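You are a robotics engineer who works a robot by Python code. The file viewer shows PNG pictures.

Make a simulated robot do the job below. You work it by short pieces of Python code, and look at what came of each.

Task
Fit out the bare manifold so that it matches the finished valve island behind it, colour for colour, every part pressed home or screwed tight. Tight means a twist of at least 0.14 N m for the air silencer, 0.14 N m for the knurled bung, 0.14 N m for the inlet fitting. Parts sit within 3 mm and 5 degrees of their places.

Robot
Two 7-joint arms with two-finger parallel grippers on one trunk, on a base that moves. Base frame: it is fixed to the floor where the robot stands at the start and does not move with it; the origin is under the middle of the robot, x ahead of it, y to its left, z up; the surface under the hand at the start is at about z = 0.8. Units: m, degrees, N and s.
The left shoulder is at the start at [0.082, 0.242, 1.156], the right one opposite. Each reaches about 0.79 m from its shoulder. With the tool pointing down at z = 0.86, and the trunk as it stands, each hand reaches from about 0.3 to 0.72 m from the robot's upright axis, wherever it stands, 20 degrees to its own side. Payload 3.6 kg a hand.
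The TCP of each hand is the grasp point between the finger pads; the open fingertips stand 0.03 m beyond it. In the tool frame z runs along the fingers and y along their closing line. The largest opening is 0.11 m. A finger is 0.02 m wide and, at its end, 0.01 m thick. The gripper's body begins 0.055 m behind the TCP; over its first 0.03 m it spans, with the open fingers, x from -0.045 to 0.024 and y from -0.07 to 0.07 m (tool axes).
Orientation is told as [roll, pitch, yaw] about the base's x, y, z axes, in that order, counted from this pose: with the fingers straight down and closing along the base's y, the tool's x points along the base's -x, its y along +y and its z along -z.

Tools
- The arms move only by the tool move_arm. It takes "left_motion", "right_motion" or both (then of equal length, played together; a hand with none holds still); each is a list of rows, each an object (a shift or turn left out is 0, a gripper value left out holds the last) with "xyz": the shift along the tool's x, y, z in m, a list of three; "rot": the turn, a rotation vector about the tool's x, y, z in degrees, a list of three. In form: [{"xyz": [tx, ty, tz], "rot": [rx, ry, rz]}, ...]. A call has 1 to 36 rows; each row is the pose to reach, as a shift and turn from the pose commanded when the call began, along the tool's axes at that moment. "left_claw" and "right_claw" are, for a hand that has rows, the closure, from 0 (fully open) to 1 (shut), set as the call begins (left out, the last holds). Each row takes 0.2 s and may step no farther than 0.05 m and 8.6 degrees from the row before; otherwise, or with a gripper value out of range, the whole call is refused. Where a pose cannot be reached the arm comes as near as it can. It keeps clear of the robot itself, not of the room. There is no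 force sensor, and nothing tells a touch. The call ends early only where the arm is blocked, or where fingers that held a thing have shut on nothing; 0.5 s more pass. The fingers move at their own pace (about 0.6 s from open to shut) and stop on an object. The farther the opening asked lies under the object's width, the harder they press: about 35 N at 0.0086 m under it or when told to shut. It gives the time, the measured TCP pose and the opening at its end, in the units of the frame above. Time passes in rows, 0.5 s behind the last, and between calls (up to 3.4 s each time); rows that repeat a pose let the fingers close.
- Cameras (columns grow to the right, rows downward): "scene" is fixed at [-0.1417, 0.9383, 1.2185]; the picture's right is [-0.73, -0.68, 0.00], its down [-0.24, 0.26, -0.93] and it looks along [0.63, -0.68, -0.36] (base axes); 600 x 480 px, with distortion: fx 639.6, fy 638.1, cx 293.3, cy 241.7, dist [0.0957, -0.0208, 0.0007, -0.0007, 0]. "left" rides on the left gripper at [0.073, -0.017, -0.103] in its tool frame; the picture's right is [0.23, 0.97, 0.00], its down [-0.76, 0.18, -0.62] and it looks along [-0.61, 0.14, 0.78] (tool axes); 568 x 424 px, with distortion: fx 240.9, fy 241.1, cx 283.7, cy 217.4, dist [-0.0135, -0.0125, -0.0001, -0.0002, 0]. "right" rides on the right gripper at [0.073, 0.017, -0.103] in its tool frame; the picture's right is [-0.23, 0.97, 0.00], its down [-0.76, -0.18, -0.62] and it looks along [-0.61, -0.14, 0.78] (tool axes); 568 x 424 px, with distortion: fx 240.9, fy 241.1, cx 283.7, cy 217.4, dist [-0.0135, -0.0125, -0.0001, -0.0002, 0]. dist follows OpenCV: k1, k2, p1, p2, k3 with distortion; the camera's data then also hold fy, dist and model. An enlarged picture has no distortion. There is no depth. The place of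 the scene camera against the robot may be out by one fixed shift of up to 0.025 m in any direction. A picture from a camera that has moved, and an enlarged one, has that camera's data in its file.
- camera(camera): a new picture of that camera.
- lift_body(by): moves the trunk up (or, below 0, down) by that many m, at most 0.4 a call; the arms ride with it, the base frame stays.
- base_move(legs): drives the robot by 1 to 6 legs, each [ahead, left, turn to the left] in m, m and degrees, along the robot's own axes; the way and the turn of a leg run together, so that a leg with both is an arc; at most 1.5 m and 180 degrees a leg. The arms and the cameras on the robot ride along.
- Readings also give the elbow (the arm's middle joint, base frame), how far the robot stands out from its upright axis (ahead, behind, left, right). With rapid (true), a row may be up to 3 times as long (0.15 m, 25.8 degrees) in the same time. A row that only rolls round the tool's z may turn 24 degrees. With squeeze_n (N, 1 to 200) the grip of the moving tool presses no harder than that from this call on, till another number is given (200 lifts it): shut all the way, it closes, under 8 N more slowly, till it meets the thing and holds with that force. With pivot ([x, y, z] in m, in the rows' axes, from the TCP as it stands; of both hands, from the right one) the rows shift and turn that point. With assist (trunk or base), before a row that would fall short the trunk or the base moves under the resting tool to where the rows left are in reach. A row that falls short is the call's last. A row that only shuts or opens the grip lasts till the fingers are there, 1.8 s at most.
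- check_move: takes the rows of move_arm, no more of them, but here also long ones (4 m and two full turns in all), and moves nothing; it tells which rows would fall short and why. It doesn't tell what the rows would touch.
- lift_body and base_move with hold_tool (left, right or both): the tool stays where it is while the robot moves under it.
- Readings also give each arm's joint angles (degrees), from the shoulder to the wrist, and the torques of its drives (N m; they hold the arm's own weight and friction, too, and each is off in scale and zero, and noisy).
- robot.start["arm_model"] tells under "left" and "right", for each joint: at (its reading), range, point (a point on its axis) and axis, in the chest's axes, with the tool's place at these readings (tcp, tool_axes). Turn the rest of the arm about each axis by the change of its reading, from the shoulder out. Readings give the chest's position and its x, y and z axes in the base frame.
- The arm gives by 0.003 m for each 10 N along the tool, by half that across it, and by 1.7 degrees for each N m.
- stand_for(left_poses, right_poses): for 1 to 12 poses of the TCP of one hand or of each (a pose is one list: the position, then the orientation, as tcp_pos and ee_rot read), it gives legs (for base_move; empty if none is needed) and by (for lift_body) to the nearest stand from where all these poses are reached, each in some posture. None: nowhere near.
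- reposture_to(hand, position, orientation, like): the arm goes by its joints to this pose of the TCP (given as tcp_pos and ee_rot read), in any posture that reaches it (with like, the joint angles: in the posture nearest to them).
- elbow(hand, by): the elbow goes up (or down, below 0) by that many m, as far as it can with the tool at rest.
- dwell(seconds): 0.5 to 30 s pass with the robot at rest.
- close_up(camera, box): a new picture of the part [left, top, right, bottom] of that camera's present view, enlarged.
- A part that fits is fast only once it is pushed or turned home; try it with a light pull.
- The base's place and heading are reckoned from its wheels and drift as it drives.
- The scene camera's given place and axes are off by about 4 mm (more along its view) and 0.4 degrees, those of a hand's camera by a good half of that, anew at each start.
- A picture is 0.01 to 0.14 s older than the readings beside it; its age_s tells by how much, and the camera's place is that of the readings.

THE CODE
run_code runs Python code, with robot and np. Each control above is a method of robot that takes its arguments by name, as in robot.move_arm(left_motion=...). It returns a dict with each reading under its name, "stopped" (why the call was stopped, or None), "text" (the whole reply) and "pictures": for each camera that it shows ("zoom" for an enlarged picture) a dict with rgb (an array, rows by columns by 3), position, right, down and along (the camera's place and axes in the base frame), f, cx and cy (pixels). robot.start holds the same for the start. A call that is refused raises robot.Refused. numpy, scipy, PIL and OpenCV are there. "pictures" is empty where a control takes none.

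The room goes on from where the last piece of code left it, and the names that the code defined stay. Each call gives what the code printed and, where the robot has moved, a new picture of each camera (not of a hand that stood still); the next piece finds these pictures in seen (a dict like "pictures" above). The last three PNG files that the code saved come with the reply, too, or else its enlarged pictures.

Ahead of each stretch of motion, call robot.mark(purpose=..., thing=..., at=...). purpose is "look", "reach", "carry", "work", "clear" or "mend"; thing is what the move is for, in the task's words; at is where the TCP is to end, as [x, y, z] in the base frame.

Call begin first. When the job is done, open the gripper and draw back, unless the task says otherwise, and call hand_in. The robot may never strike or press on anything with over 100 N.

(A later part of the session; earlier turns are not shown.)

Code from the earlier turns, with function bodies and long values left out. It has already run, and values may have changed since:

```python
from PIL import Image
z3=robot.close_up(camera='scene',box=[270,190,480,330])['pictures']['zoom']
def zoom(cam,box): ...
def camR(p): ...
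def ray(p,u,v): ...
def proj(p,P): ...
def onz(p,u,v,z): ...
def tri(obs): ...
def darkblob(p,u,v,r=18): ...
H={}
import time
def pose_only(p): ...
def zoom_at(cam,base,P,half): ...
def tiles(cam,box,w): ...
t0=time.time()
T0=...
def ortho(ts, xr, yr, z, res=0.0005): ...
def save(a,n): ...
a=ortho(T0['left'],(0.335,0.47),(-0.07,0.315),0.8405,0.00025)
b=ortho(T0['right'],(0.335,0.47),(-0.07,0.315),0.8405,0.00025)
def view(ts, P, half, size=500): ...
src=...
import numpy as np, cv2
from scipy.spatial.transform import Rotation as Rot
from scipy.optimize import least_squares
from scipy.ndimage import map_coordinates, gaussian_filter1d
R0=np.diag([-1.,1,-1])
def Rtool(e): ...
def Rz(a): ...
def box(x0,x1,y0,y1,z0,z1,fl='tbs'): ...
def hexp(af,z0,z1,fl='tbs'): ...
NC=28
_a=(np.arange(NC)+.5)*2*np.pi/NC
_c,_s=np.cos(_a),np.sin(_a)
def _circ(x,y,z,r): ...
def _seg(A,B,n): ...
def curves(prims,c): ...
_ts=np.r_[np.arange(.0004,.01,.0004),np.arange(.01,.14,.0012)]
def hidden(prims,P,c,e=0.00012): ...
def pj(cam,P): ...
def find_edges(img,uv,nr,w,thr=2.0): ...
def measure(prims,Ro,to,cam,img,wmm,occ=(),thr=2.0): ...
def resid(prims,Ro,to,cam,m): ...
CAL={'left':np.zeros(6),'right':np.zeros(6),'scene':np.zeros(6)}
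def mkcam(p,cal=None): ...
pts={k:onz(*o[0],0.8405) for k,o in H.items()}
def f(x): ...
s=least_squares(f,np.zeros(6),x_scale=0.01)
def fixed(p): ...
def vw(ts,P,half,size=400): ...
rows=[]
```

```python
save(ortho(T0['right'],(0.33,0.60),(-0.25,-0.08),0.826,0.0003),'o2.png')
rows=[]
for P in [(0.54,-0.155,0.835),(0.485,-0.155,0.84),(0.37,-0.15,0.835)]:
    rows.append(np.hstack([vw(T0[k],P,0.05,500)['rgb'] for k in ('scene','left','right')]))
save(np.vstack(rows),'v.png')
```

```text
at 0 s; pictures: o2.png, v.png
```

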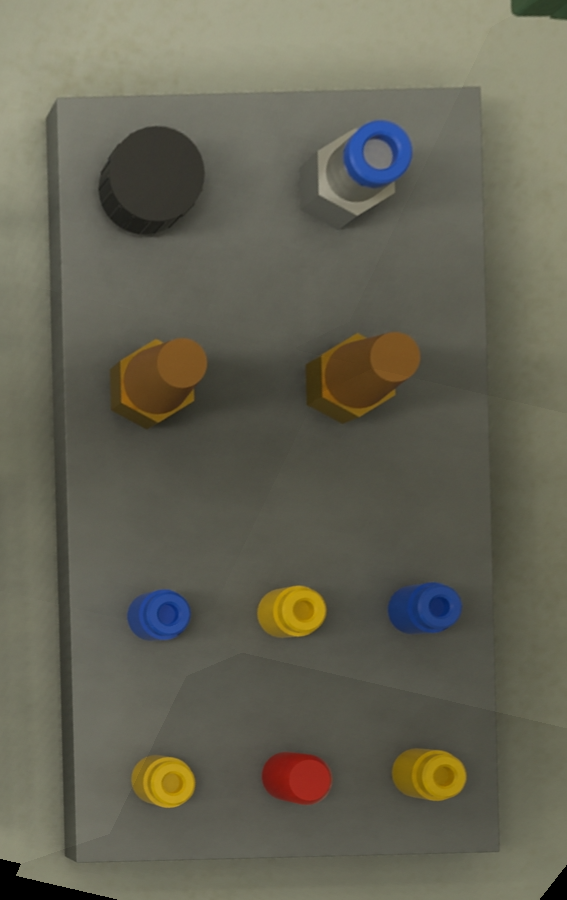

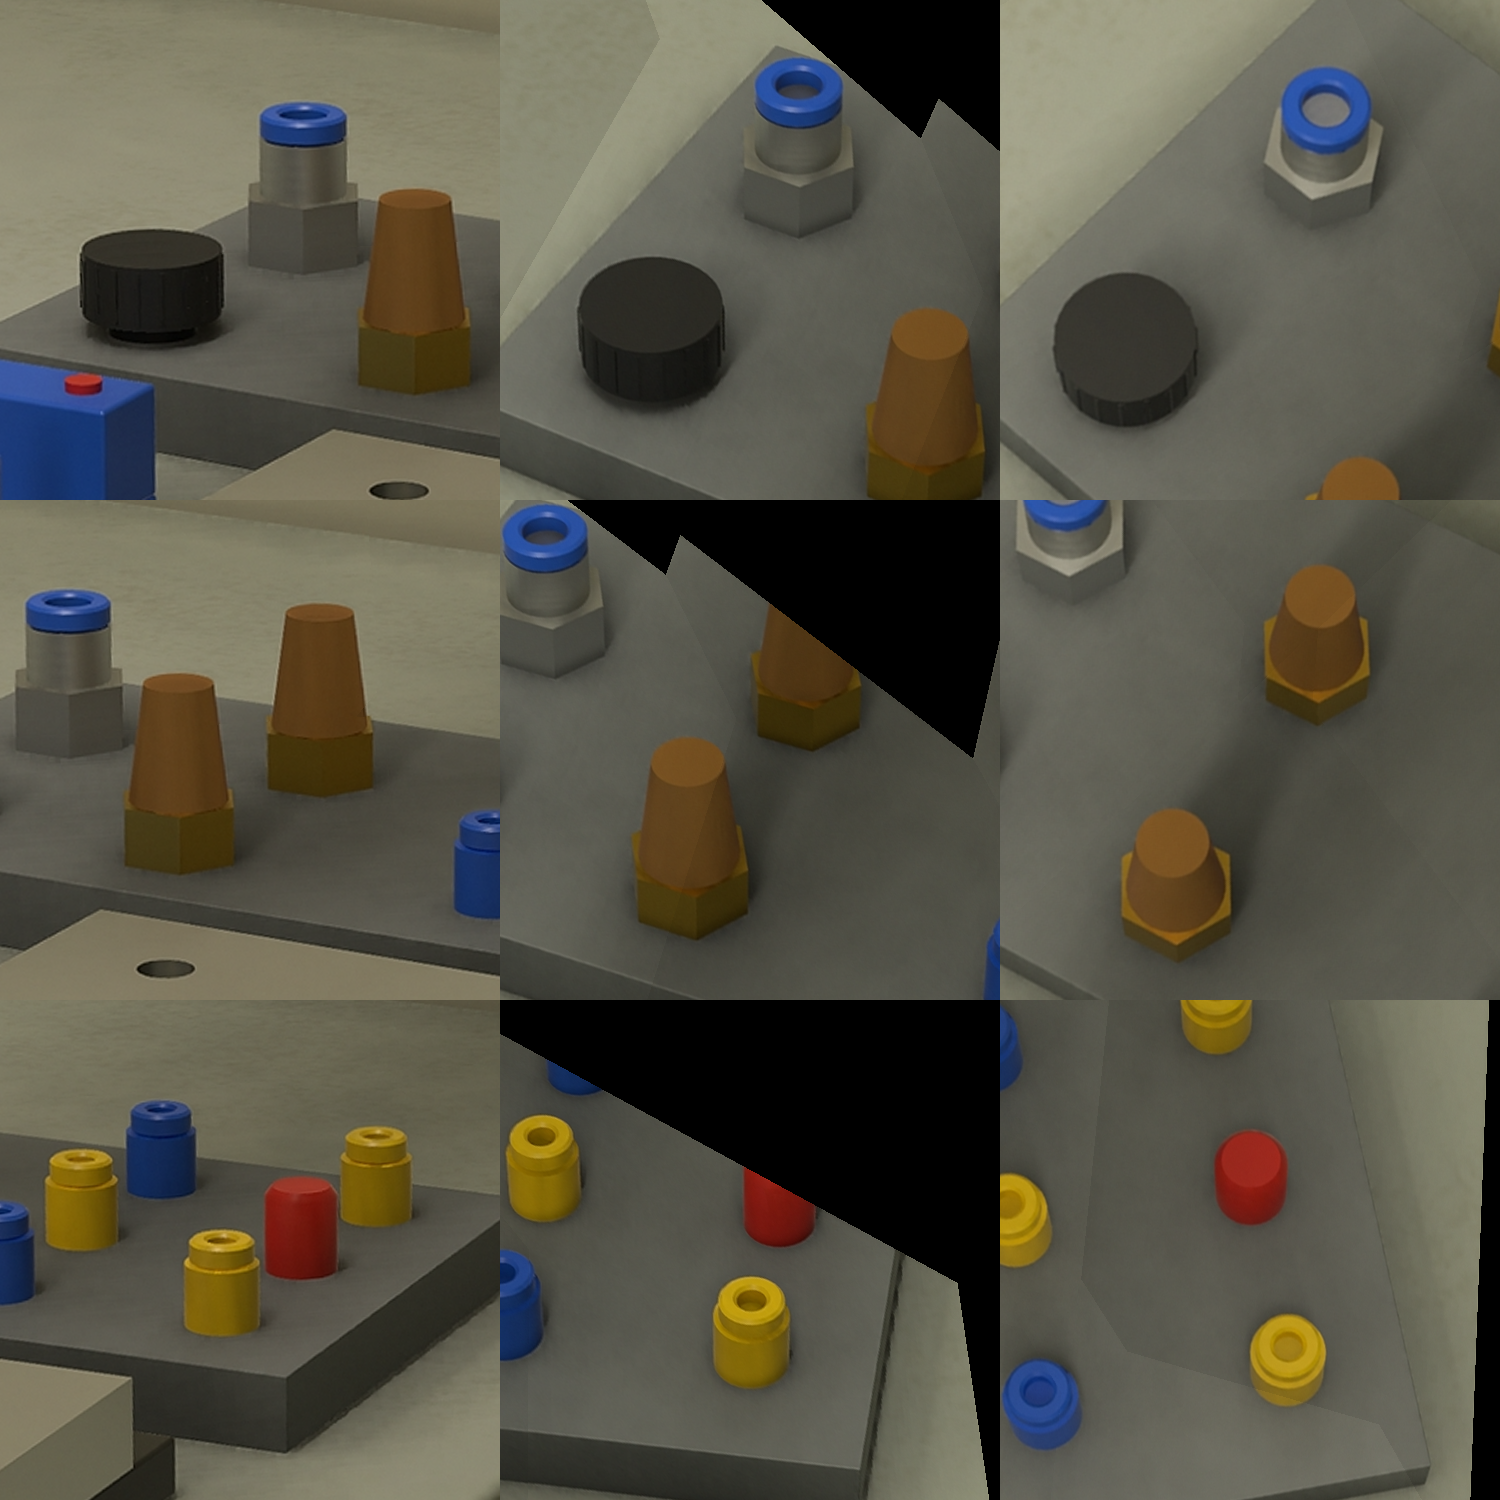

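```python
Q=dict(zt=810,zm=840.5,zr=826,
 mL=344,mW=108,pitch=35.4,portx=-35.2,vx=19.8,pind=14.8,ex=26.5,ey=147.4,rport=4,rend=5.1,rpin=3,hpin=9,rpint=1.8,
 vL=50,vW=20,vH=30,stx=13,str_=4,stH=58,strt=2.6,btx=-15,btr=3.3,btH=32,
 cR=10,cH=24,cr=4.6,plH=14,fR=7,fH=15,fr=6.2,fT=20,fi=3.2,rR=7,rH=17,rT=19,rr=5.6,
 sAF=21,sH=12,sr0=10,sr1=7,sT=37,iAF=21,iH=14,iR=9,iT=33,ii=4.9,bR=14,b0=4,bT=16,trL=228,trW=127)
OB={}
def add(n,kind,x,y,z,a=0):
    OB[n]=kind; Q[n+'.x']=x;Q[n+'.y']=y;Q[n+'.a']=a; ZREF[n]=z
ZREF={}
add('man','man',397.2,118.9,'zm',1.79)
add('vG','valve',388,592,'zt',88); add('vWB','valve',607,433,'zt',7); add('vWA','valve',524,216,'zt',128); add('vBA','valve',517,15,'zt',-152); add('vBB','valve',521,-43,'zt',4)
add('plate','plate',538,348,'zt',-8)
add('cC','coil',321.6,596,'zt');add('cB','coil',440,443.6,'zt');add('cA','coil',451,388,'zt');add('cOL','coil',604,516,'zt');add('cOR','coil',585,93,'zt')
def tp(c,r): return 600-r*.3,-80-c*.3
add('tray','tray',*tp(278,474),'zr',1.4)
add('bung','bung',*tp(143,193),'zr');add('inlet','inlet',*tp(340,188),'zr',1.4);add('s1','sil',*tp(146,389),'zr',1.4);add('s2','sil',*tp(343,383),'zr',1.4)
add('fB1','fit',*tp(151,616),'zr');add('fY1','fit',*tp(282,613),'zr');add('fB2','fit',*tp(412,610),'zr')
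add('fY2','fit',*tp(155,780),'zr');add('fR','red',*tp(285,777),'zr');add('fY3','fit',*tp(416,774),'zr')
def shape(kind,Q):
    class q: pass
    for k in SHP: setattr(q,k,Q[k]*1e-3)
    if kind=='man':
        pr=[box(-q.mW/2,q.mW/2,-q.mL/2,q.mL/2,-.02,0,'tL')]
        for i in range(6):
            y=(2.5-i)*q.pitch; pr.append(('circ',q.portx,y,0,q.rport))
            for s in (-1,1): pr+=[('fr',q.vx+s*q.pind,y,0,q.hpin-.002,q.rpin,q.rpin,'bs'),('fr',q.vx+s*q.pind,y,q.hpin-.002,q.hpin,q.rpin,q.rpint,'t')]
        for s in (-1,1):
            for t in (-1,1): pr.append(('circ',s*q.ex,t*q.ey,0,q.rend))
        return pr
    if kind=='valve': return [box(-q.vL/2,q.vL/2,-q.vW/2,q.vW/2,0,q.vH),('fr',q.stx,0,q.vH,q.stH-.003,q.str_,q.str_,'s'),('fr',q.stx,0,q.stH-.003,q.stH,q.str_,q.strt,'t'),('fr',q.btx,0,q.vH,q.btH,q.btr,q.btr,'tb')]
    if kind=='plate': return [box(-q.vL/2,q.vL/2,-q.vW/2,q.vW/2,0,q.plH)]
    if kind=='coil': return [('fr',0,0,0,q.cH,q.cR,q.cR,'tbs'),('circ',0,0,q.cH,q.cr)]
    if kind=='tray': return [box(-q.trL/2,q.trL/2,-q.trW/2,q.trW/2,-.015,0,'tL')]
    if kind=='fit': return [('fr',0,0,0,q.fH,q.fR,q.fR,'bs'),('fr',0,0,q.fH,q.fT,q.fr,q.fr,'t'),('circ',0,0,q.fT,q.fi)]
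    if kind=='red': return [('fr',0,0,0,q.rH,q.rR,q.rR,'bs'),('fr',0,0,q.rH,q.rT,q.rR,q.rr,'t')]
    if kind=='sil': return [hexp(q.sAF,0,q.sH),('fr',0,0,q.sH,q.sT,q.sr0,q.sr1,'ts')]
    if kind=='inlet': return [hexp(q.iAF,0,q.iH),('fr',0,0,q.iH,q.iT,q.iR,q.iR,'ts'),('circ',0,0,q.iT,q.ii)]
    if kind=='bung': return [('fr',0,0,q.b0,q.bT,q.bR,q.bR,'tbs')]
SHP=[k for k in Q if '.' not in k]
def opose(n,Q=Q):
    z=Q[ZREF[n]]+Q.get(n+'.dz',0); return Rz(Q[n+'.a']),np.array([Q[n+'.x'],Q[n+'.y'],z])*1e-3
for c in CAL:
    for i in range(6): Q[f'{c}:{i}']=CAL[c][i]*1e3
def getcal(Q): return {c:np.array([Q[f'{c}:{i}'] for i in range(6)])*1e-3 for c in ('left','right','scene')}
def gripper(w):
    h=w/2
    return [box(-.011,.011,h,h+.011,-.06,.031),box(-.011,.011,-h-.011,-h,-.06,.031),box(-.012,.012,h,h+.02,-.06,-.003),box(-.012,.012,-h-.02,-h,-.06,-.003),box(-.045,.026,-.08,.08,-.1,-.052)]
def occs(rd): return [(gripper(rd[h+'_width']),Rtool(rd[h+'_ee_rot']),np.array(rd[h+'_tcp_pos'])) for h in ('left','right')]
def slim(r): return {k:v for k,v in r.items() if k not in('pictures','text','arm_model')}
for k in T0:
    for p in T0[k]: p['rd']=slim(robot.start); p['objs']=list(OB)
def meas_all(pics,wmm,only=None):
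    M=[];cal=getcal(Q);sh={k:shape(k,Q) for k in set(OB.values())}
    for p in pics:
        cam=mkcam(p,cal); oc=occs(p['rd'])
        for n in p['objs']:
            if only and n not in only: continue
            R,t=opose(n)
            o2=[(sh[OB[m]],*opose(m)) for m in p['objs'] if m!=n and (np.linalg.norm(opose(m)[1]-t)<.13 or (OB[m] in('man','tray') or OB[n] in('man','tray')) and np.linalg.norm(opose(m)[1]-t)<.3)]
            m=measure(sh[OB[n]],R,t,cam,p['rgb'],wmm,oc+o2+p.get('occ',[]))
            if m and len(m['idx'])>5: M.append((p,n,m))
    return M
t0=time.time(); allp=[p for k in T0 for p in T0[k]]
M=meas_all(allp,2.0); print(len(M),sum(len(m['idx']) for _,_,m in M),time.time()-t0)
def overlay(q,items,col=(255,0,255)):
    im=q['rgb'].copy(); cam=mkcam(q)
    for pr,R,t in items:
        c=(cam[0]-t)@R; P,T=curves(pr,c); P=P[~hidden(pr,P,c)]; W=P@R.T+t; W=W[((W-cam[0])@cam[1])[:,2]>.02]
        for u,v in pj(cam,W):
            if 0<=u<im.shape[1] and 0<=v<im.shape[0]: cv2.circle(im,(int(u*16),int(v*16)),20,col,-1,cv2.LINE_AA,4)
    return im
def item(n): return (shape(OB[n],Q),*opose(n))
def sheet(ims,nc,name):
    ims=list(ims)
    while len(ims)%nc: ims.append(ims[0]*0)
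    save(np.vstack([np.hstack(ims[i:i+nc]) for i in range(0,len(ims),nc)]),name)
sheet([overlay(vw(T0[k],opose(n)[1]+[0,0,.02],.04,260),[item(n)]) for n in ['vG','vWB','vWA','vBA','vBB','plate','cC','cOL','s1','fB1'] for k in T0],6,'v.png')
```

```text
175 14047 3.887336254119873
at 0 s; pictures: v.png
```

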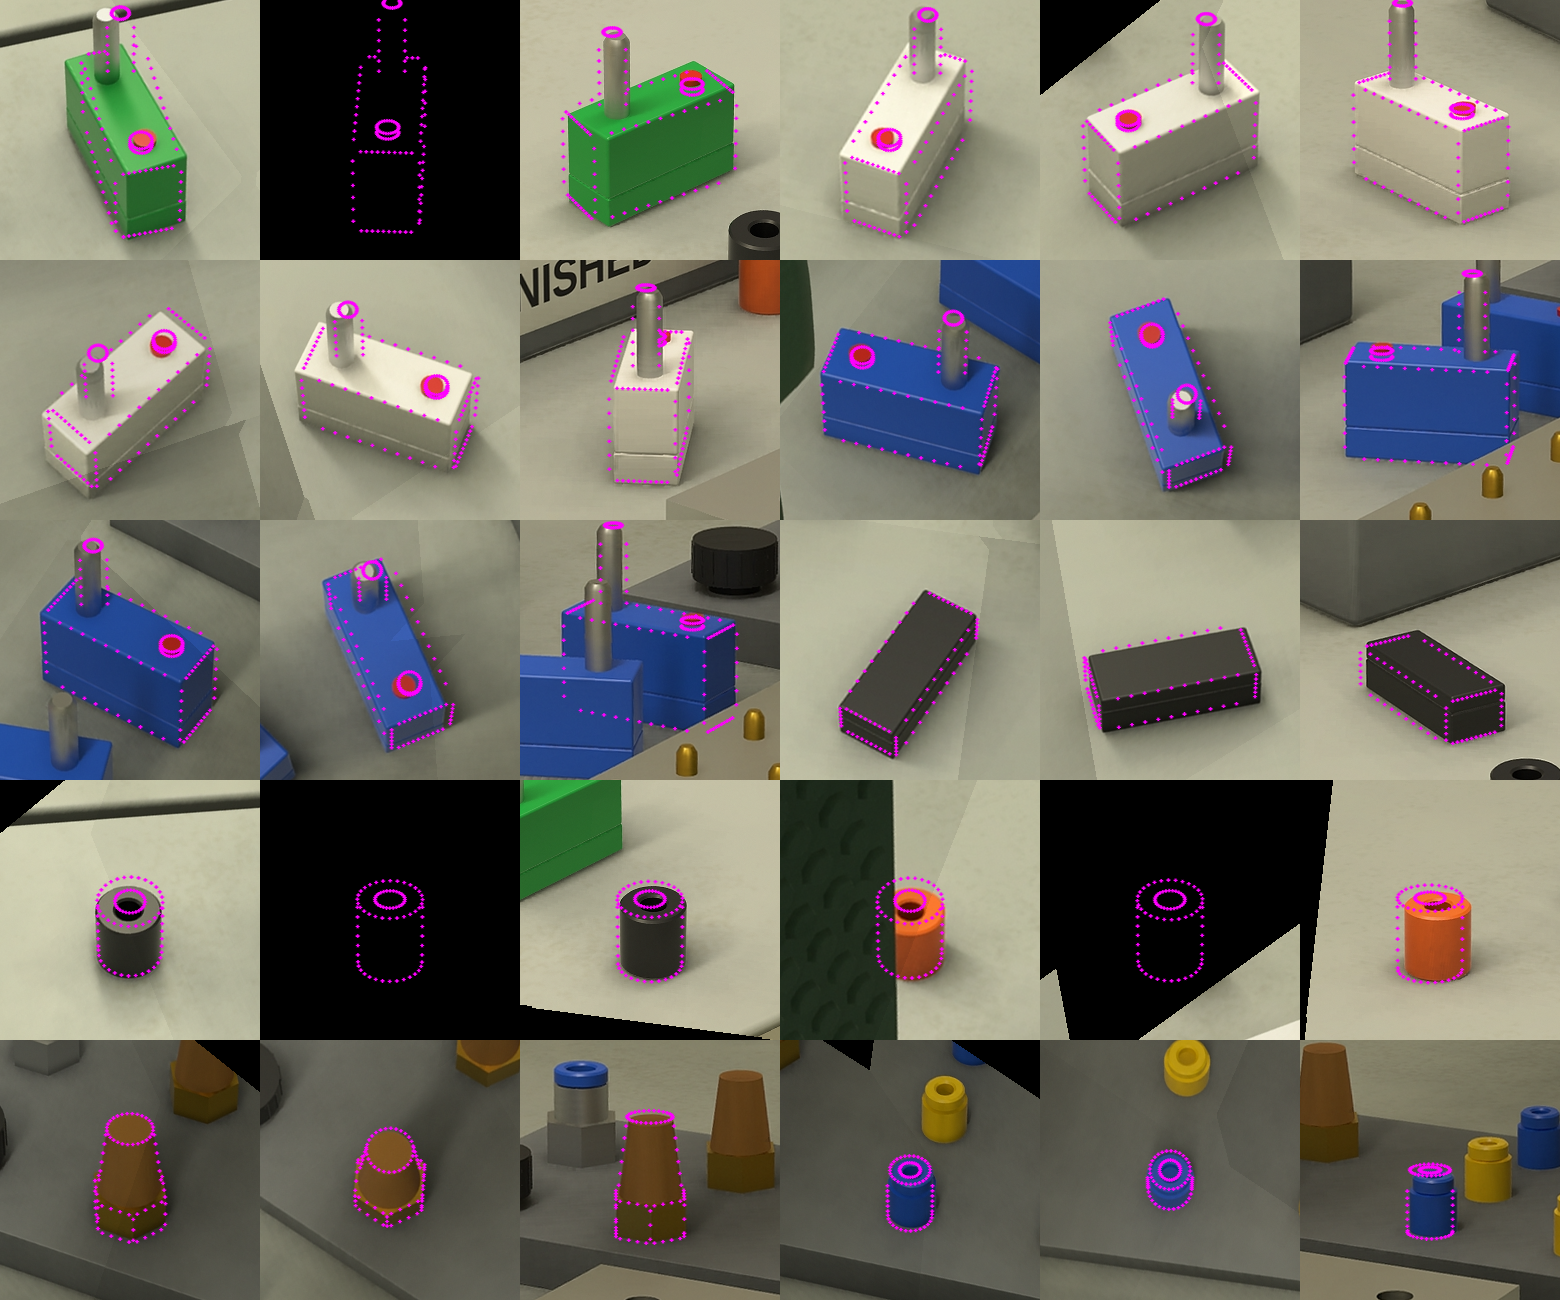

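```python
Q['cH']=22; Q['vG.a']=96; Q['vWA.x']-=1.5;Q['vWA.y']+=1; Q['cOL.x']-=2;Q['cOL.y']-=1
DEP=dict(man='mL mW pitch portx vx pind ex ey rport rend rpin hpin rpint',valve='vL vW vH stx str_ stH strt btx btr btH',plate='vL vW plH',coil='cR cH cr',tray='trL trW',fit='fR fH fr fT fi',red='rR rH rT rr',sil='sAF sH sr0 sr1 sT',inlet='iAF iH iR iT ii',bung='bR b0 bT')
ROUND=('coil','fit','red','bung')
PRI={}
for c in ('left','right'):
    for i in range(6): PRI[f'{c}:{i}']=(0,1.5 if i<3 else 2.7)
for i in range(6): PRI[f'scene:{i}']=(0,15 if i<3 else 5)
def camQ(p,Q):
    c=np.array([Q[f"{p['cam']}:{i}"] for i in range(6)])*1e-3
    o,R,f,cx,cy=mkcam(p,{p['cam']:c})
    if 'shot' in p:
        d=np.array([Q[f"{p['shot']}:{i}"] for i in range(6)])*1e-3; dR=Rot.from_rotvec(d[3:]).as_matrix(); t=np.array(p['rd'][p['cam']+'_tcp_pos'])
        o=t+d[:3]+dR@(o-t); R=dR@R
    return o,R,f,cx,cy
def solve(M,free=lambda k:True,iters=3,sig=2.0,sc=0.8,verbose=True):
    def deps(p,n):
        d=DEP[OB[n]].split()+[n+'.x',n+'.y',ZREF[n]]+([] if OB[n] in ROUND else [n+'.a'])+([n+'.dz'] if n+'.dz' in Q else [])+[f"{p['cam']}:{i}" for i in range(6)]
        if 'shot' in p: d+=[f"{p['shot']}:{i}" for i in range(6)]
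        return [k for k in d if free(k)]
    keys=sorted({k for p,n,m in M for k in deps(p,n)}); ix={k:i for i,k in enumerate(keys)}; Q0=dict(Q)
    for it in range(iters):
        A=np.zeros((len(keys),)*2); b=np.zeros(len(keys)); rs=[]
        for p,n,m in M:
            cam=camQ(p,Q); R,t=opose(n,Q); P=curves(shape(OB[n],Q),(cam[0]-t)@R)[0][m['idx']]
            rf=lambda P,R,t,cam:((pj(cam,P@R.T+t)-m['e'])*m['n']).sum(1)
            r=rf(P,R,t,cam); d=deps(p,n); J=np.zeros((len(r),len(d))); rs.append(r)
            for j,k in enumerate(d):
                Q[k]+=.02
                if ':' in k: r2=rf(P,R,t,camQ(p,Q))
                elif '.' in k or k in('zt','zm','zr'): r2=rf(P,*opose(n,Q),cam)
                else: r2=resid(shape(OB[n],Q),R,t,cam,m)
                Q[k]-=.02; J[:,j]=(r2-r)/.02
            s_=max(1.,0.25e-3*cam[2]/np.linalg.norm(t-cam[0]))
            w=1/(1+(r/sc/s_)**2)/(sig*s_)**2*WK.get(OB[n],1); ii=[ix[k] for k in d]
            A[np.ix_(ii,ii)]+=J.T@(J*w[:,None]); b[ii]-=J.T@(w*r)
        for k,i in ix.items():
            mu,s=PRI.get(k,(Q0[k],5)); A[i,i]+=1/s**2; b[i]-=(Q[k]-mu)/s**2
        dx=np.linalg.solve(A,b)
        for k,i in ix.items(): Q[k]+=dx[i]
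    rs=np.concatenate(rs); CAL.update(getcal(Q))
    if verbose: print('n',len(rs),'median px',np.median(np.abs(rs)).round(3))
    return dict(zip(keys,np.sqrt(np.diag(np.linalg.inv(A)))))
WK={}
for w,sc in ((3,4),(2.5,3),(1.5,1.5),(1,0.8),(0.7,0.6)):
    M=meas_all(allp,w); sd=solve(M,sc=sc)
print({k:round(float(Q[k]),2) for k in SHP})
for n in OB: print(n,*[round(Q[n+e],2) for e in('.x','.y','.a')])
for c in CAL: print(c,CAL[c]*1e3,np.array([sd[f'{c}:{i}'] for i in range(6)]))
sheet([overlay(vw(T0[k],opose(n)[1]+[0,0,.02],.04,260),[item(n)]) for n in ['vG','vWB','vWA','vBA','inlet','plate','cC','bung','s1','fB1'] for k in T0],6,'v.png')
```

```text
n 14743 median px 0.661
n 15009 median px 0.346
n 14967 median px 0.275
n 14928 median px 0.227
n 14792 median px 0.198
{'zt': 808.04, 'zm': 837.39, 'zr': 823.48, 'mL': 344.97, 'mW': 108.43, 'pitch': 35.47, 'portx': -35.48, 'vx': 19.7, 'pind': 14.78, 'ex': 26.6, 'ey': 147.79, 'rport': 4.03, 'rend': 5.19, 'rpin': 2.93, 'hpin': 7.9, 'rpint': 1.78, 'vL': 50.87, 'vW': 19.3, 'vH': 31.09, 'stx': 13.8, 'str_': 3.93, 'stH': 57.98, 'strt': 2.73, 'btx': -15.77, 'btr': 3.39, 'btH': 33.32, 'cR': 10.27, 'cH': 20.79, 'cr': 4.16, 'plH': 15.27, 'fR': 7.32, 'fH': 15.13, 'fr': 6.4, 'fT': 17.37, 'fi': 2.93, 'rR': 7.31, 'rH': 17.07, 'rT': 17.83, 'rr': 5.94, 'sAF': 21.41, 'sH': 12.03, 'sr0': 9.82, 'sr1': 6.89, 'sT': 35.65, 'iAF': 22.25, 'iH': 14.05, 'iR': 8.84, 'iT': 30.12, 'ii': 4.81, 'bR': 13.84, 'b0': 4.14, 'bT': 16.93, 'trL': 231.57, 'trW': 127.88}
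man 397.23 119.89 1.67
vG 386.91 594.98 98.23
vWB 606.39 435.69 7.13
vWA 520.94 218.92 127.15
vBA 515.38 16.85 -154.24
vBB 520.25 -40.35 4.1
plate 537.2 349.14 -8.83
cC 321.31 598.04 0
cB 438.58 445.28 0
cA 449.85 389.26 0
cOL 603.79 516.25 0
cOR 583.87 94.22 0
tray 457.21 -164.01 1.67
bung 542.25 -122.3 0
inlet 543.9 -181.33 1.67
s1 483.09 -123.95 1.53
s2 484.85 -183.09 1.36
fB1 414.15 -125.77 0
fY1 415.33 -165.21 0
fB2 416.52 -204.6 0
fY2 364.99 -127.3 0
fR 366.13 -166.87 0
fY3 367.28 -206.05 0
left [-0.2682  0.3113  1.3218  2.779   2.1971  3.5694] [0.8731 0.8827 0.9415 0.4266 0.9726 1.2106]
right [-0.1597 -0.0845 -1.3526  1.2589  2.0267 -2.2565] [0.803  0.887  0.9257 0.6765 0.9847 1.2197]
scene [9.2524 7.607  6.5021 2.1952 2.57   3.4742] [1.7379 1.3593 2.6309 0.195  1.4462 0.5834]
at 0 s; pictures: v.png
```

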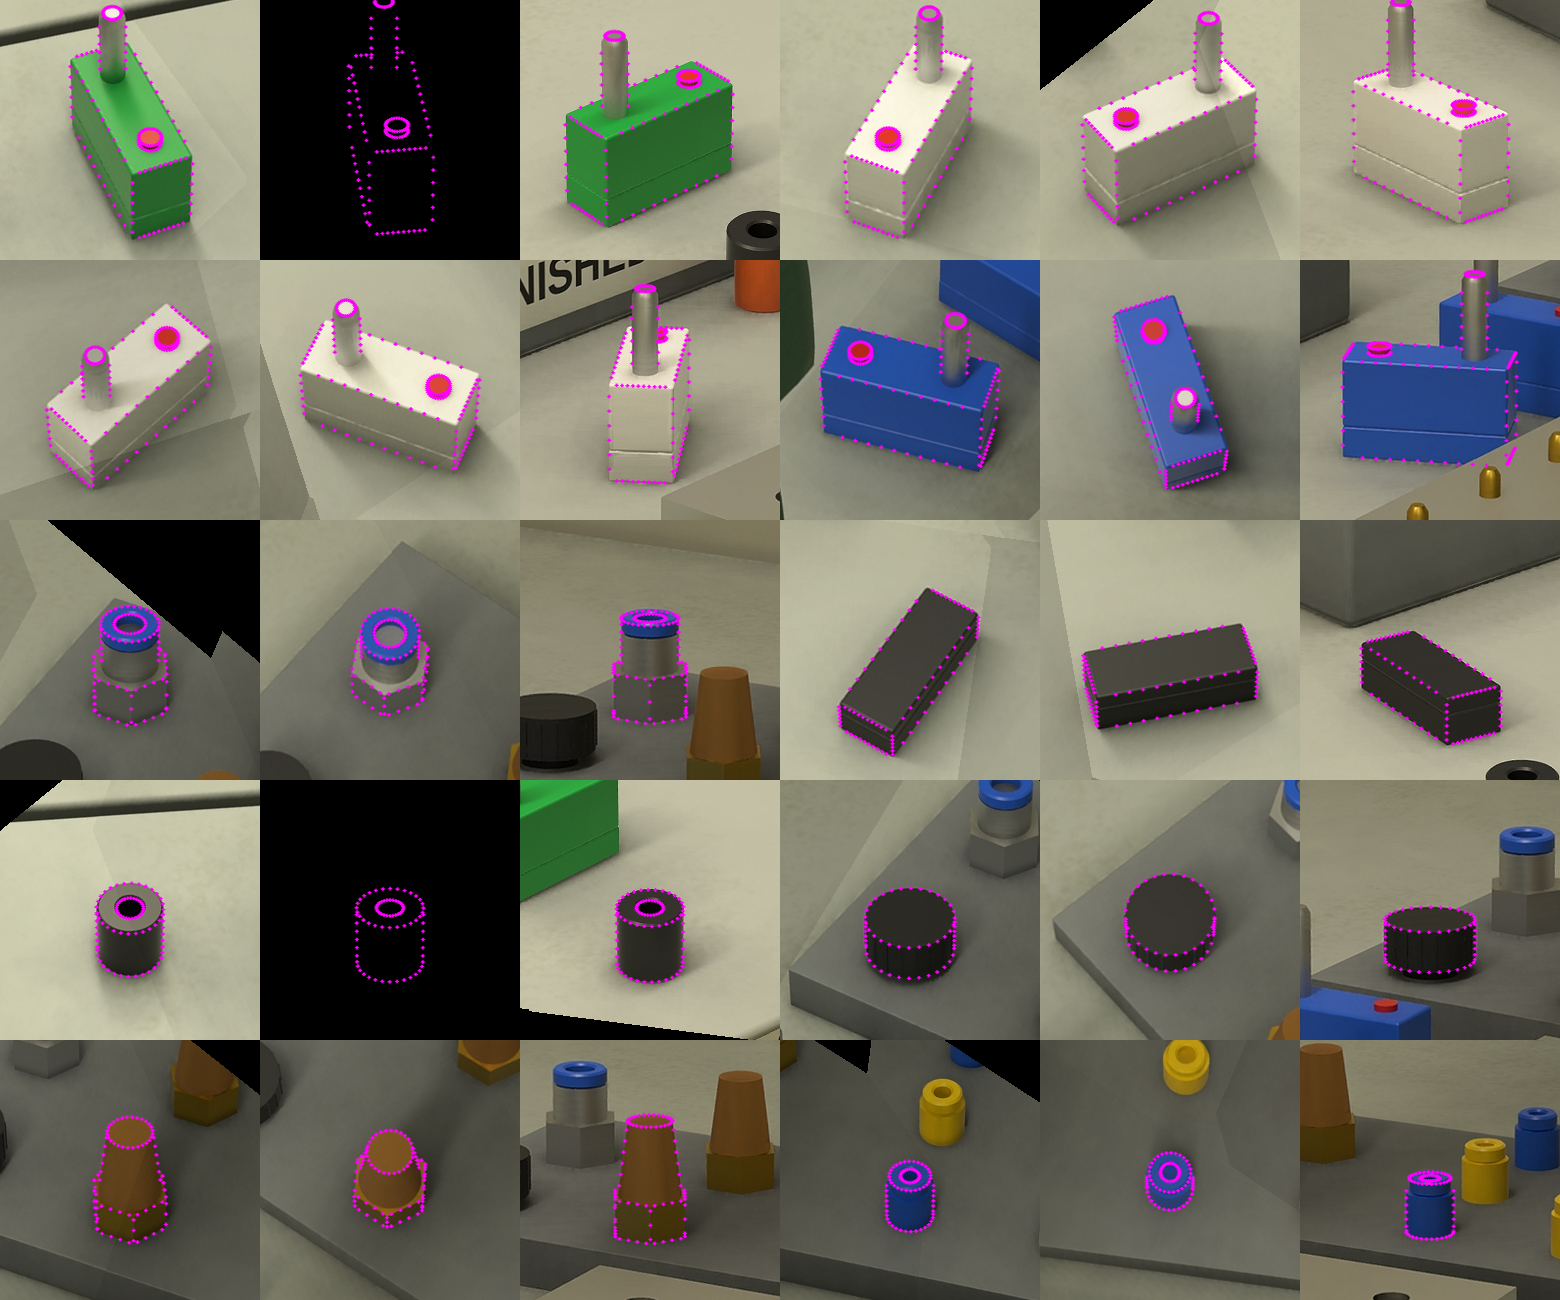

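```python
zf=zoom('scene',[290,0,400,90])
FT={h:tiles(h,b,150) for h,b in (('left',[20,130,500,320]),('right',[80,130,540,310]))}
ims=[]
for h in FT:
    rd=robot.start; R=Rtool(rd[h+'_ee_rot']); t=np.array(rd[h+'_tcp_pos'])
    p=rd['pictures'][h]; print(h,(p['position']-t)@R, (R.T@camR(p)).T)
    for p in FT[h]: p['cam']=h;p['rd']=slim(rd)
    for s in (-1,1):
        q=vw(FT[h],t+R@[0,s*.058,.01],.035,600)
        ims.append(overlay(q,[([box(-.01,.01,min(s*.055,s*.065),max(s*.055,s*.065),-.03,.03)],R,t)]))
sheet(ims,2,'v.png'); save(zf['rgb'],'zf.png')
```

```text
left [ 0.0728 -0.0192 -0.102 ] [[ 0.228   0.9736 -0.0022]
 [-0.7626  0.1772 -0.6221]
 [-0.6053  0.1435  0.783 ]]
right [ 0.0734  0.0185 -0.1052] [[-0.2288  0.9735  0.0021]
 [-0.7621 -0.1777 -0.6226]
 [-0.6057 -0.144   0.7826]]
at 0 s; pictures: v.png, zf.png
```

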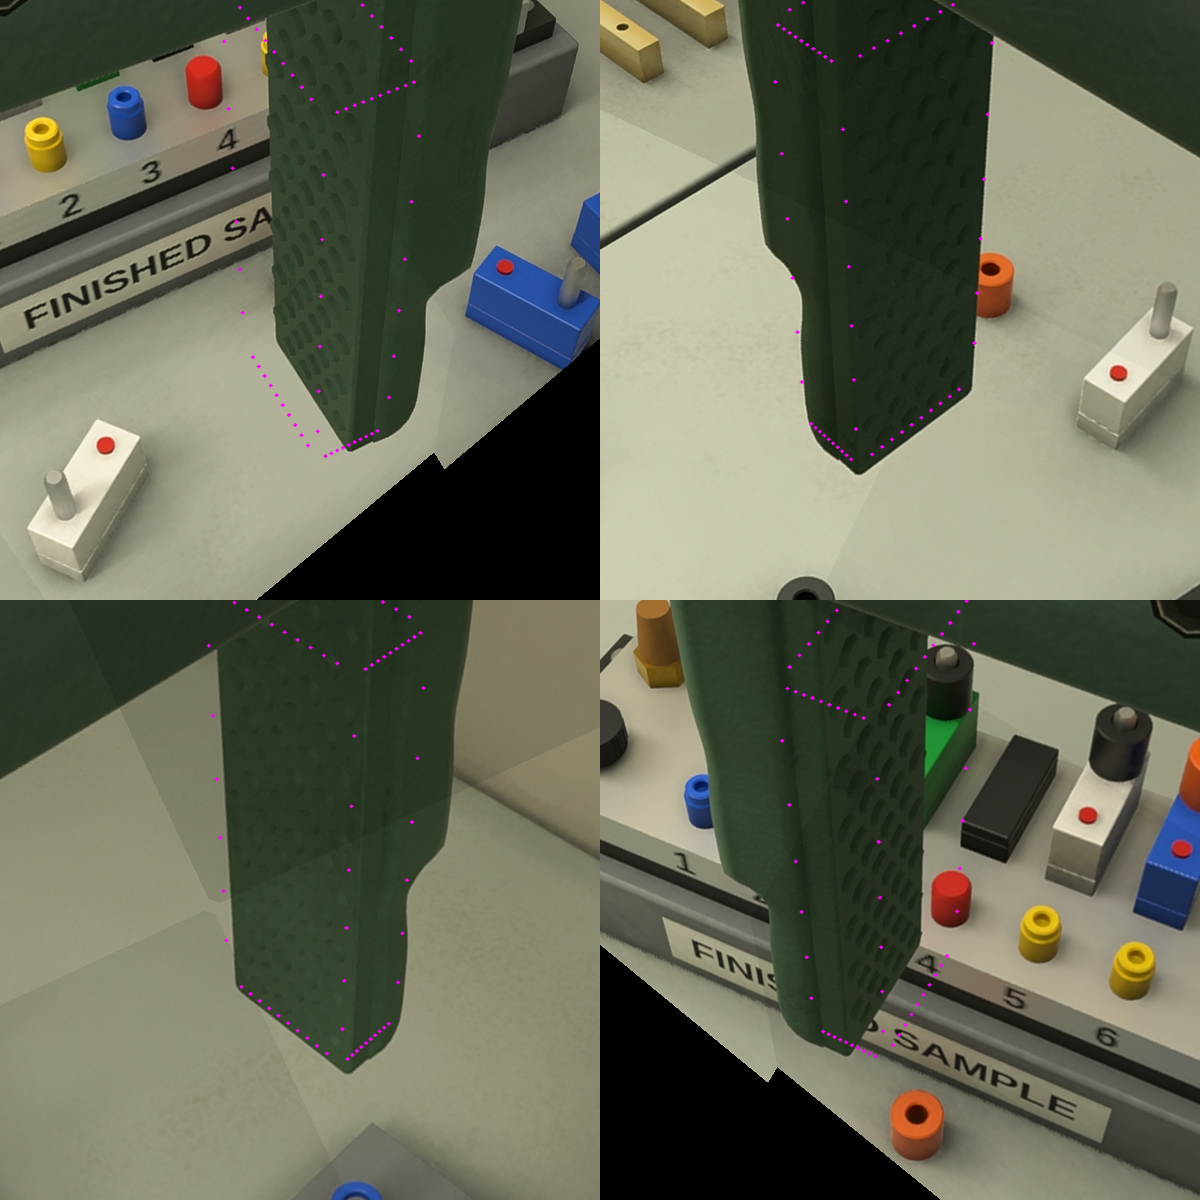

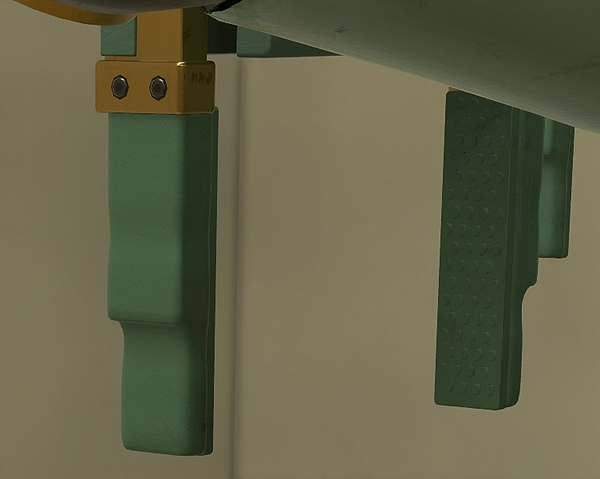

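```python
RD=slim(robot.start); print(RD)
def tcp(h,rd=None): rd=rd or RD; return np.array(rd[h+'_tcp_pos'],float),Rtool(rd[h+'_ee_rot'])
def Ry_(yaw): return Rz(yaw)@R0
def rows_from(p0,R0_,poses):
    return [dict(xyz=[float(v) for v in R0_.T@(p-p0)],rot=[float(v) for v in Rot.from_matrix(R0_.T@R).as_rotvec(degrees=True)]) for p,R in poses]
def mw(x,y,z=0):
    R,t=opose('man'); return t+R@(np.array([x,y,z])*1e-3)
def sty(i): return (3.5-i)*Q['pitch']
def chk(h,way):
    p0,R=tcp(h); r=robot.check_move(**{h+'_motion':rows_from(p0,R,[(np.array(w[:3]),Ry_(w[3])) for w in way])}); return r
r=chk('right',[(0.5,0,1.0,-80),(0.515,0.017,0.92,-154),(0.515,0.017,0.85,-154),(0.515,0.017,0.92,-154),(0.46,0.02,0.92,-76),(0.42,0.03,0.92,1.7),(0.42,0.03,0.87,1.7)])
print(r)
print(chk('left',[(0.38,0.45,1.0,50),(0.387,0.595,0.92,98),(0.387,0.595,0.85,98),(0.387,0.595,0.92,98),(0.416,0.138,0.92,1.7),(0.416,0.138,0.87,1.7)])['text'])
print(chk('left',[(0.52,0.22,0.92,-53),(0.52,0.22,0.85,-53),(0.52,0.22,0.92,-53),(0.416,0.173,0.92,-178),(0.416,0.173,0.87,-178)])['text'])
for P in [(0.366,0.267,0.87),(0.42,0.268,0.87),(0.36,0.207,0.87),(0.364,0.03,0.87),(0.365,-0.127,0.855),(0.544,-0.18,0.855)]:
    print(P,robot.stand_for(right_poses=[[*P,0,0,1.7]])['text'])
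```

```text
{'stopped': None, 't': 0.0, 'left_tcp_pos': [0.3712, 0.2662, 1.1351], 'left_ee_rot': [-0.1, -0.1, 0.1], 'left_width': 0.11, 'left_joint angles': [132.6, 62.1, -92.8, 123.6, 163.9, -129.0, 110.7], 'left_joint torques': [6.89, -3.42, 7.06, -2.48, 0.04, 0.0, 0.01], 'left_elbow': [0.2232, 0.5009, 1.2462], 'right_tcp_pos': [0.4678, -0.018, 1.156], 'right_ee_rot': [0.0, -0.1, 0.1], 'right_width': 0.1101, 'right_joint angles': [130.6, 12.4, -95.9, 84.0, -98.8, 115.4, -147.3], 'right_joint torques': [16.66, 2.69, 6.16, -2.39, 0.11, 0.0, 0.05], 'right_elbow': [0.3514, -0.2795, 1.3124], 'trunk travel left (down, up)': [-0.273, 0.49], 'robot x, y, heading': [0.0014, 0.0022, 0.1], 'stands out': [0.525, 0.275, 0.568, 0.343], 'chest position': [0.0628, 0.0004, 1.1594], 'chest axes': [[0.9849, 0.0, -0.1734], [0.0, 1.0, -0.0001], [0.1734, 0.0001, 0.9849]]}
{'stopped': None, 'text': 'every row is in reach', 'every row is in reach': '', 'pictures': {}}
every row is in reach
every row is in reach
(0.366, 0.267, 0.87) legs: [[0.0, 0.15, 0.0]]
by: 0.0
(0.42, 0.268, 0.87) legs: [[0.075, 0.15, 0.0]]
by: 0.0
(0.36, 0.207, 0.87) legs: [[0.0, 0.075, 0.0]]
by: 0.0
(0.364, 0.03, 0.87) legs: []
by: 0.0
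(0.365, -0.127, 0.855) legs: []
by: 0.0
(0.544, -0.18, 0.855) legs: []
by: 0.0
at 0 s; pictures: scene
```

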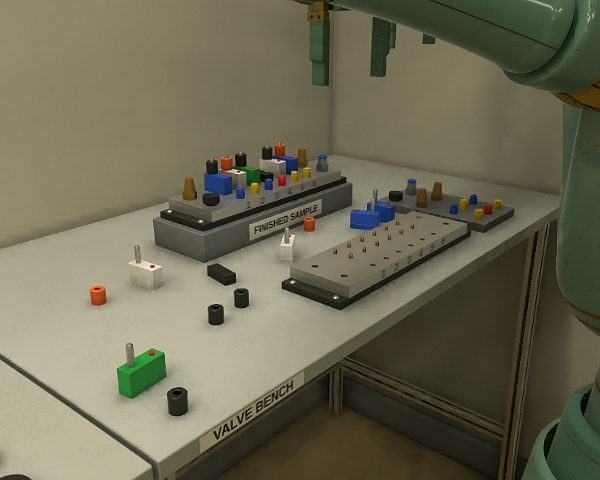

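```python
for P in [(0.366,0.267,0.87),(0.42,0.268,0.87),(0.36,0.207,0.87),(0.414,0.209,0.87),(0.36,0.137,0.87)]:
    print('R',P,chk('right',[(P[0],P[1]-.15,.92,1.7),(P[0],P[1],.92,1.7),(*P,1.7)])['text'])
for P in [(0.542,-0.122,0.86),(0.483,-0.124,0.86),(0.515,0.017,0.85),(0.584,0.094,0.84),(0.42,0.067,0.87),(0.42,0.03,0.87),(0.604,0.516,0.84),(0.321,0.598,0.84)]:
    print('L',P,robot.stand_for(left_poses=[[*P,0,0,1.7]])['text'].replace('\n',' '))
AM=robot.start['arm_model']
def fk(h,q,rd=None,full=False):
    rd=rd or RD; m=AM[h]; R=np.eye(3);t=np.zeros(3);pts=[];axs=[]
    for a,pt,ax,qi in zip(m['at'],m['point'],m['axis'],q):
        ax=np.array(ax)/np.linalg.norm(ax); pt=np.array(pt); pts.append(R@pt+t);axs.append(R@ax)
        Ri=Rot.from_rotvec(ax*np.radians(qi-a)).as_matrix(); t=t+R@(pt-Ri@pt); R=R@Ri
    C=np.array(rd['chest axes']).T; c=np.array(rd['chest position'])
    p=c+C@(R@m['tcp']+t); Rt=C@R@np.array(m['tool_axes']).T
    if full: return p,Rt,np.array(pts)@C.T+c,np.array(axs)@C.T
    return p,Rt
for h in AM: print(fk(h,RD[h+'_joint angles']))
```

```text
R (0.366, 0.267, 0.87) right hand would fall short: row 2, 3 (row 2: the arm would meet the other arm; short by 0.115 m and 0.0 degrees; no clear posture reaches the last pose from here; it does with the base 0.071 m ahead and 0.071 to the left; it does with the tool turned by [30.0, 1.0, 0.0] degrees about the base axes; with assist the robot looks for a place from which the rows are in reach)
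R (0.42, 0.268, 0.87) right hand would fall short: row 2, 3 (row 2: the arm would meet the other arm; short by 0.099 m and 0.0 degrees; no clear posture reaches the last pose from here; it does with the base 0.071 m ahead and 0.071 to the left; it does with the tool turned by [30.0, 1.0, 0.0] degrees about the base axes; with assist the robot looks for a place from which the rows are in reach)
R (0.36, 0.207, 0.87) right hand would fall short: row 2, 3 (row 2: the arm would meet the other arm; short by 0.054 m and 0.0 degrees; no clear posture reaches the last pose from here; it does with the base 0.071 m ahead and 0.071 to the left; it does with the tool turned by [10.0, 11.0, 0.0] degrees about the base axes; with assist the robot looks for a place from which the rows are in reach)
R (0.414, 0.209, 0.87) right hand would fall short: row 2, 3 (row 2: the arm would meet the other arm; short by 0.047 m and 0.0 degrees; no clear posture reaches the last pose from here; it does with the base 0.071 m ahead and 0.071 to the left; it does with the tool turned by [15.0, 0.0, 0.0] degrees about the base axes; with assist the robot looks for a place from which the rows are in reach)
R (0.36, 0.137, 0.87) every row is in reach
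L (0.542, -0.122, 0.86) legs: [[0.075, -0.15, 0.0]] by: 0.0
L (0.483, -0.124, 0.86) legs: [[0.075, -0.075, 0.0]] by: 0.0
L (0.515, 0.017, 0.85) legs: [[0.0, -0.075, 0.0]] by: 0.0
L (0.584, 0.094, 0.84) legs: [[0.075, 0.0, 0.0]] by: 0.0
L (0.42, 0.067, 0.87) legs: [] by: 0.0
L (0.42, 0.03, 0.87) legs: [] by: 0.0
L (0.604, 0.516, 0.84) legs: [[0.15, 0.0, 0.0]] by: 0.0
L (0.321, 0.598, 0.84) legs: [] by: 0.0
(array([0.3712, 0.2648, 1.1349]), array([[-1.0001, -0.001 ,  0.0007],
       [-0.001 ,  1.    , -0.0007],
       [-0.0007, -0.0007, -1.0001]]))
(array([ 0.4678, -0.0174,  1.1574]), array([[-1.0001, -0.0013,  0.0016],
       [-0.0012,  1.    ,  0.0006],
       [-0.0016,  0.0006, -1.0001]]))
at 0 s; pictures: scene
```

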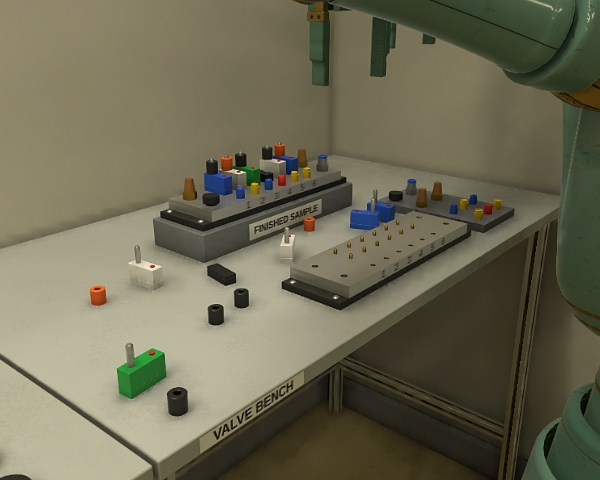

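```python
def ik(h,P,Rt,q0,rd=None,marg=3,w=1e-5):
    rg=np.array(AM[h]['range']); lo,hi=rg[:,0]+marg,rg[:,1]-marg; lo[6]=-900;hi[6]=900
    q0=np.clip(q0,lo+.01,hi-.01)
    def f(q):
        p,R=fk(h,q,rd); return np.r_[p-P,0.3*Rot.from_matrix(R@Rt.T).as_rotvec(),w*(q-q0)]
    s=least_squares(f,q0,bounds=(lo,hi)); return s.x,np.linalg.norm(s.fun[:6])
tg={'right':[(0.366,0.267,0.87),(0.42,0.268,0.87),(0.36,0.207,0.87),(0.364,0.03,0.87),(0.515,0.017,0.85),(0.584,0.094,0.842),(0.544,-0.181,0.856),(0.365,-0.127,0.857),(0.367,-0.206,0.857)],
'left':[(0.604,0.516,0.842),(0.606,0.436,0.85),(0.321,0.598,0.842),(0.387,0.595,0.85),(0.521,0.219,0.85),(0.537,0.349,0.84),(0.42,0.067,0.88),(0.42,0.21,0.88),(0.584,0.094,0.842)]}
for h in tg:
    for P in tg[h]:
        q,e=ik(h,np.array(P),Ry_(0),np.array(RD[h+'_joint angles'])); print(h,P,q.round(0),round(e*1e3,1))
for P in tg['left'][:2]:
    print('L',P,chk('left',[(P[0]-.1,P[1],.92,1.7),(P[0],P[1],.92,1.7),(*P,1.7)])['text'])
P=(0.584,0.094,0.842);print(chk('right',[(P[0]-.1,P[1],.92,1.7),(P[0],P[1],.92,1.7),(*P,1.7)])['text'])
```

```text
right (0.366, 0.267, 0.87) [  81.  -20.  -90.   73. -141.  101. -118.] 72.1
right (0.42, 0.268, 0.87) [  84.  -20.  -90.   65. -137.   97. -124.] 77.9
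right (0.36, 0.207, 0.87) [  81.  -20.  -90.   74. -144.  108. -121.] 21.2
right (0.364, 0.03, 0.87) [  95.    7. -103.  107. -127.   93. -106.] 0.0
right (0.515, 0.017, 0.85) [  96.    3. -106.   73. -115.   87. -135.] 0.0
right (0.584, 0.094, 0.842) [  86.  -20.  -90.   26. -129.   94. -161.] 16.4
right (0.544, -0.181, 0.856) [  99.   32. -109.   86. -113.   84. -150.] 0.0
right (0.365, -0.127, 0.857) [  96.   36. -109.  126. -132.   89. -114.] 0.0
right (0.367, -0.206, 0.857) [ 100.   52. -113.  130. -131.   86. -124.] 0.0
left (0.604, 0.516, 0.842) [  89.   34. -104.   15.  134.  -90.    7.] 0.1
left (0.606, 0.436, 0.85) [ 91.  43. -98.  49. 121. -89.  32.] 0.0
left (0.321, 0.598, 0.842) [ 120.  101. -128.   96.  109.  -85.   21.] 0.0
left (0.387, 0.595, 0.85) [ 105.   88. -117.   85.  115.  -81.   20.] 0.0
left (0.521, 0.219, 0.85) [ 90.  41. -97.  93. 109. -92.  81.] 0.0
left (0.537, 0.349, 0.84) [ 90.  53. -99.  84. 111. -87.  58.] 0.0
left (0.42, 0.067, 0.88) [  91.   25.  -96.  111.  110. -101.  117.] 0.0
left (0.42, 0.21, 0.88) [ 92.  51. -97. 120. 108. -97. 100.] 0.0
left (0.584, 0.094, 0.842) [  91.   15. -100.   65.  114.  -90.   78.] 0.0
L (0.604, 0.516, 0.842) every row is in reach
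L (0.606, 0.436, 0.85) every row is in reach
right hand would fall short: row 2, 3 (row 2: joint 2 at its end (1 is at the shoulder); short by 0.007 m and 0.0 degrees; the last pose is in reach with the trunk moved by -0.15 m; with assist the robot looks for a place from which the rows are in reach)
at 0 s; pictures: scene
```

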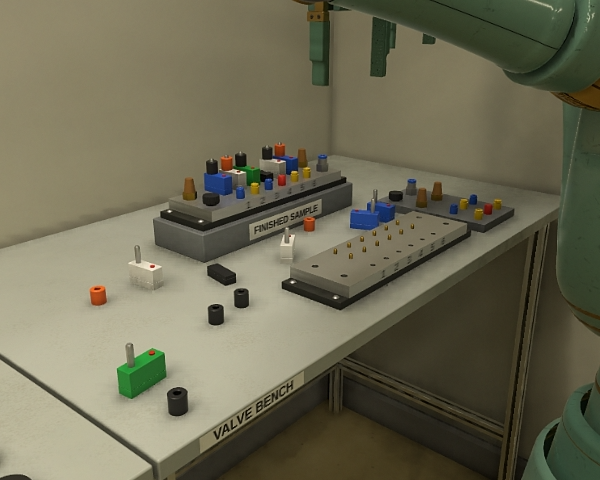

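```python
for dy in (0.16,):
    rd=dict(RD); rd['chest position']=list(np.array(RD['chest position'])+[0,dy,0])
    for h in tg:
        for P in tg[h]:
            q,e=ik(h,np.array(P),Ry_(0),np.array(RD[h+'_joint angles']),rd); print(h,P,q.round(0),round(e*1e3,1))
save(zoom('scene',[300,240,600,480])['rgb'],'zf.png')
```

```text
right (0.366, 0.267, 0.87) [  96.   -7. -103.   92. -122.   92. -107.] 0.0
right (0.42, 0.268, 0.87) [  97.   -8. -104.   81. -118.   90. -118.] 0.0
right (0.36, 0.207, 0.87) [  95.    4. -103.  105. -126.   93. -105.] 0.0
right (0.364, 0.03, 0.87) [  98.   37. -108.  128. -130.   90. -115.] 0.0
right (0.515, 0.017, 0.85) [  98.   30. -109.   92. -117.   84. -141.] 0.0
right (0.584, 0.094, 0.842) [  95.    9. -107.   61. -111.   85. -153.] 0.0
right (0.544, -0.181, 0.856) [ 101.   50. -113.   84. -110.   81. -170.] 0.0
right (0.365, -0.127, 0.857) [ 104.   67. -119.  130. -129.   83. -138.] 0.0
right (0.367, -0.206, 0.857) [ 107.   80. -121.  125. -127.   83. -157.] 0.0
left (0.604, 0.516, 0.842) [ 91.  41. -98.  60. 117. -88.  46.] 0.0
left (0.606, 0.436, 0.85) [ 91.  34. -98.  65. 115. -90.  58.] 0.0
left (0.321, 0.598, 0.842) [ 110.   96. -125.  124.   98.  -83.   56.] 0.0
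left (0.387, 0.595, 0.85) [ 102.   84. -114.  113.  104.  -82.   55.] 0.0
left (0.521, 0.219, 0.85) [ 91.  17. -98.  83. 110. -94.  95.] 0.0
left (0.537, 0.349, 0.84) [ 89.  35. -97.  87. 109. -91.  81.] 0.0
left (0.42, 0.067, 0.88) [  94.   -4. -100.   84.  114.  -96.  119.] 0.0
left (0.42, 0.21, 0.88) [  91.   22.  -96.  109.  110. -100.  118.] 0.0
left (0.584, 0.094, 0.842) [ 86. -20. -91.  22. 110. -95.  72.] 1.8
at 0 s; pictures: zf.png
```

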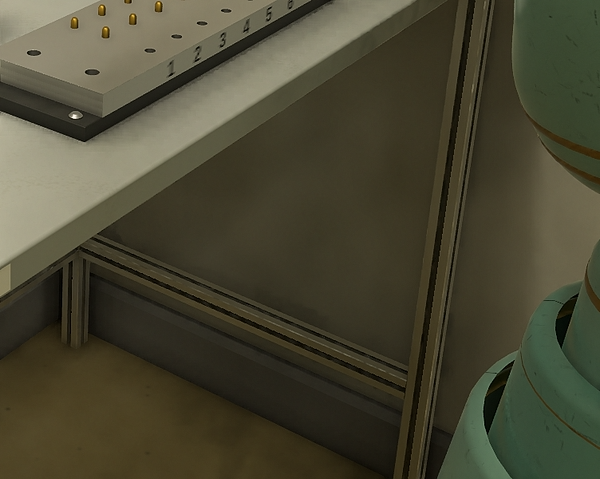

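```python
robot.mark(purpose='reach',thing='blue valve (stand in front of the manifold)',at=[0.468,0.152,1.156])
r=robot.base_move(legs=[[0,0.17,0]]); print(r['text']); RD=slim(r)
```

```text
t: 2.0
left_tcp_pos: [0.3714, 0.4334, 1.1341]
left_ee_rot: [-0.2, -0.1, 0.0]
left_width: 0.11
left_joint angles: [132.6, 62.1, -92.8, 123.6, 163.9, -129.0, 110.7]
left_joint torques: [7.26, -3.34, 7.15, -2.5, 0.04, 0.03, -0.02]
left_elbow: [0.2235, 0.6716, 1.2488]
right_tcp_pos: [0.4683, 0.151, 1.1566]
right_ee_rot: [-0.1, 0.0, 0.1]
right_width: 0.1101
right_joint angles: [130.5, 12.4, -95.9, 84.0, -98.8, 115.4, -147.3]
right_joint torques: [16.6, 2.79, 6.15, -2.76, 0.11, 0.08, 0.01]
right_elbow: [0.3505, -0.1096, 1.3127]
trunk travel left (down, up): [-0.273, 0.49]
robot x, y, heading: [-0.002, 0.1693, -0.0]
stands out: [0.525, 0.275, 0.569, 0.342]
chest position: [0.0629, 0.1697, 1.1594]
chest axes: [[0.9849, -0.0008, -0.1734], [0.0007, 1.0, -0.0009], [0.1734, 0.0008, 0.9849]]
at 2 s; pictures: scene, right, left
```

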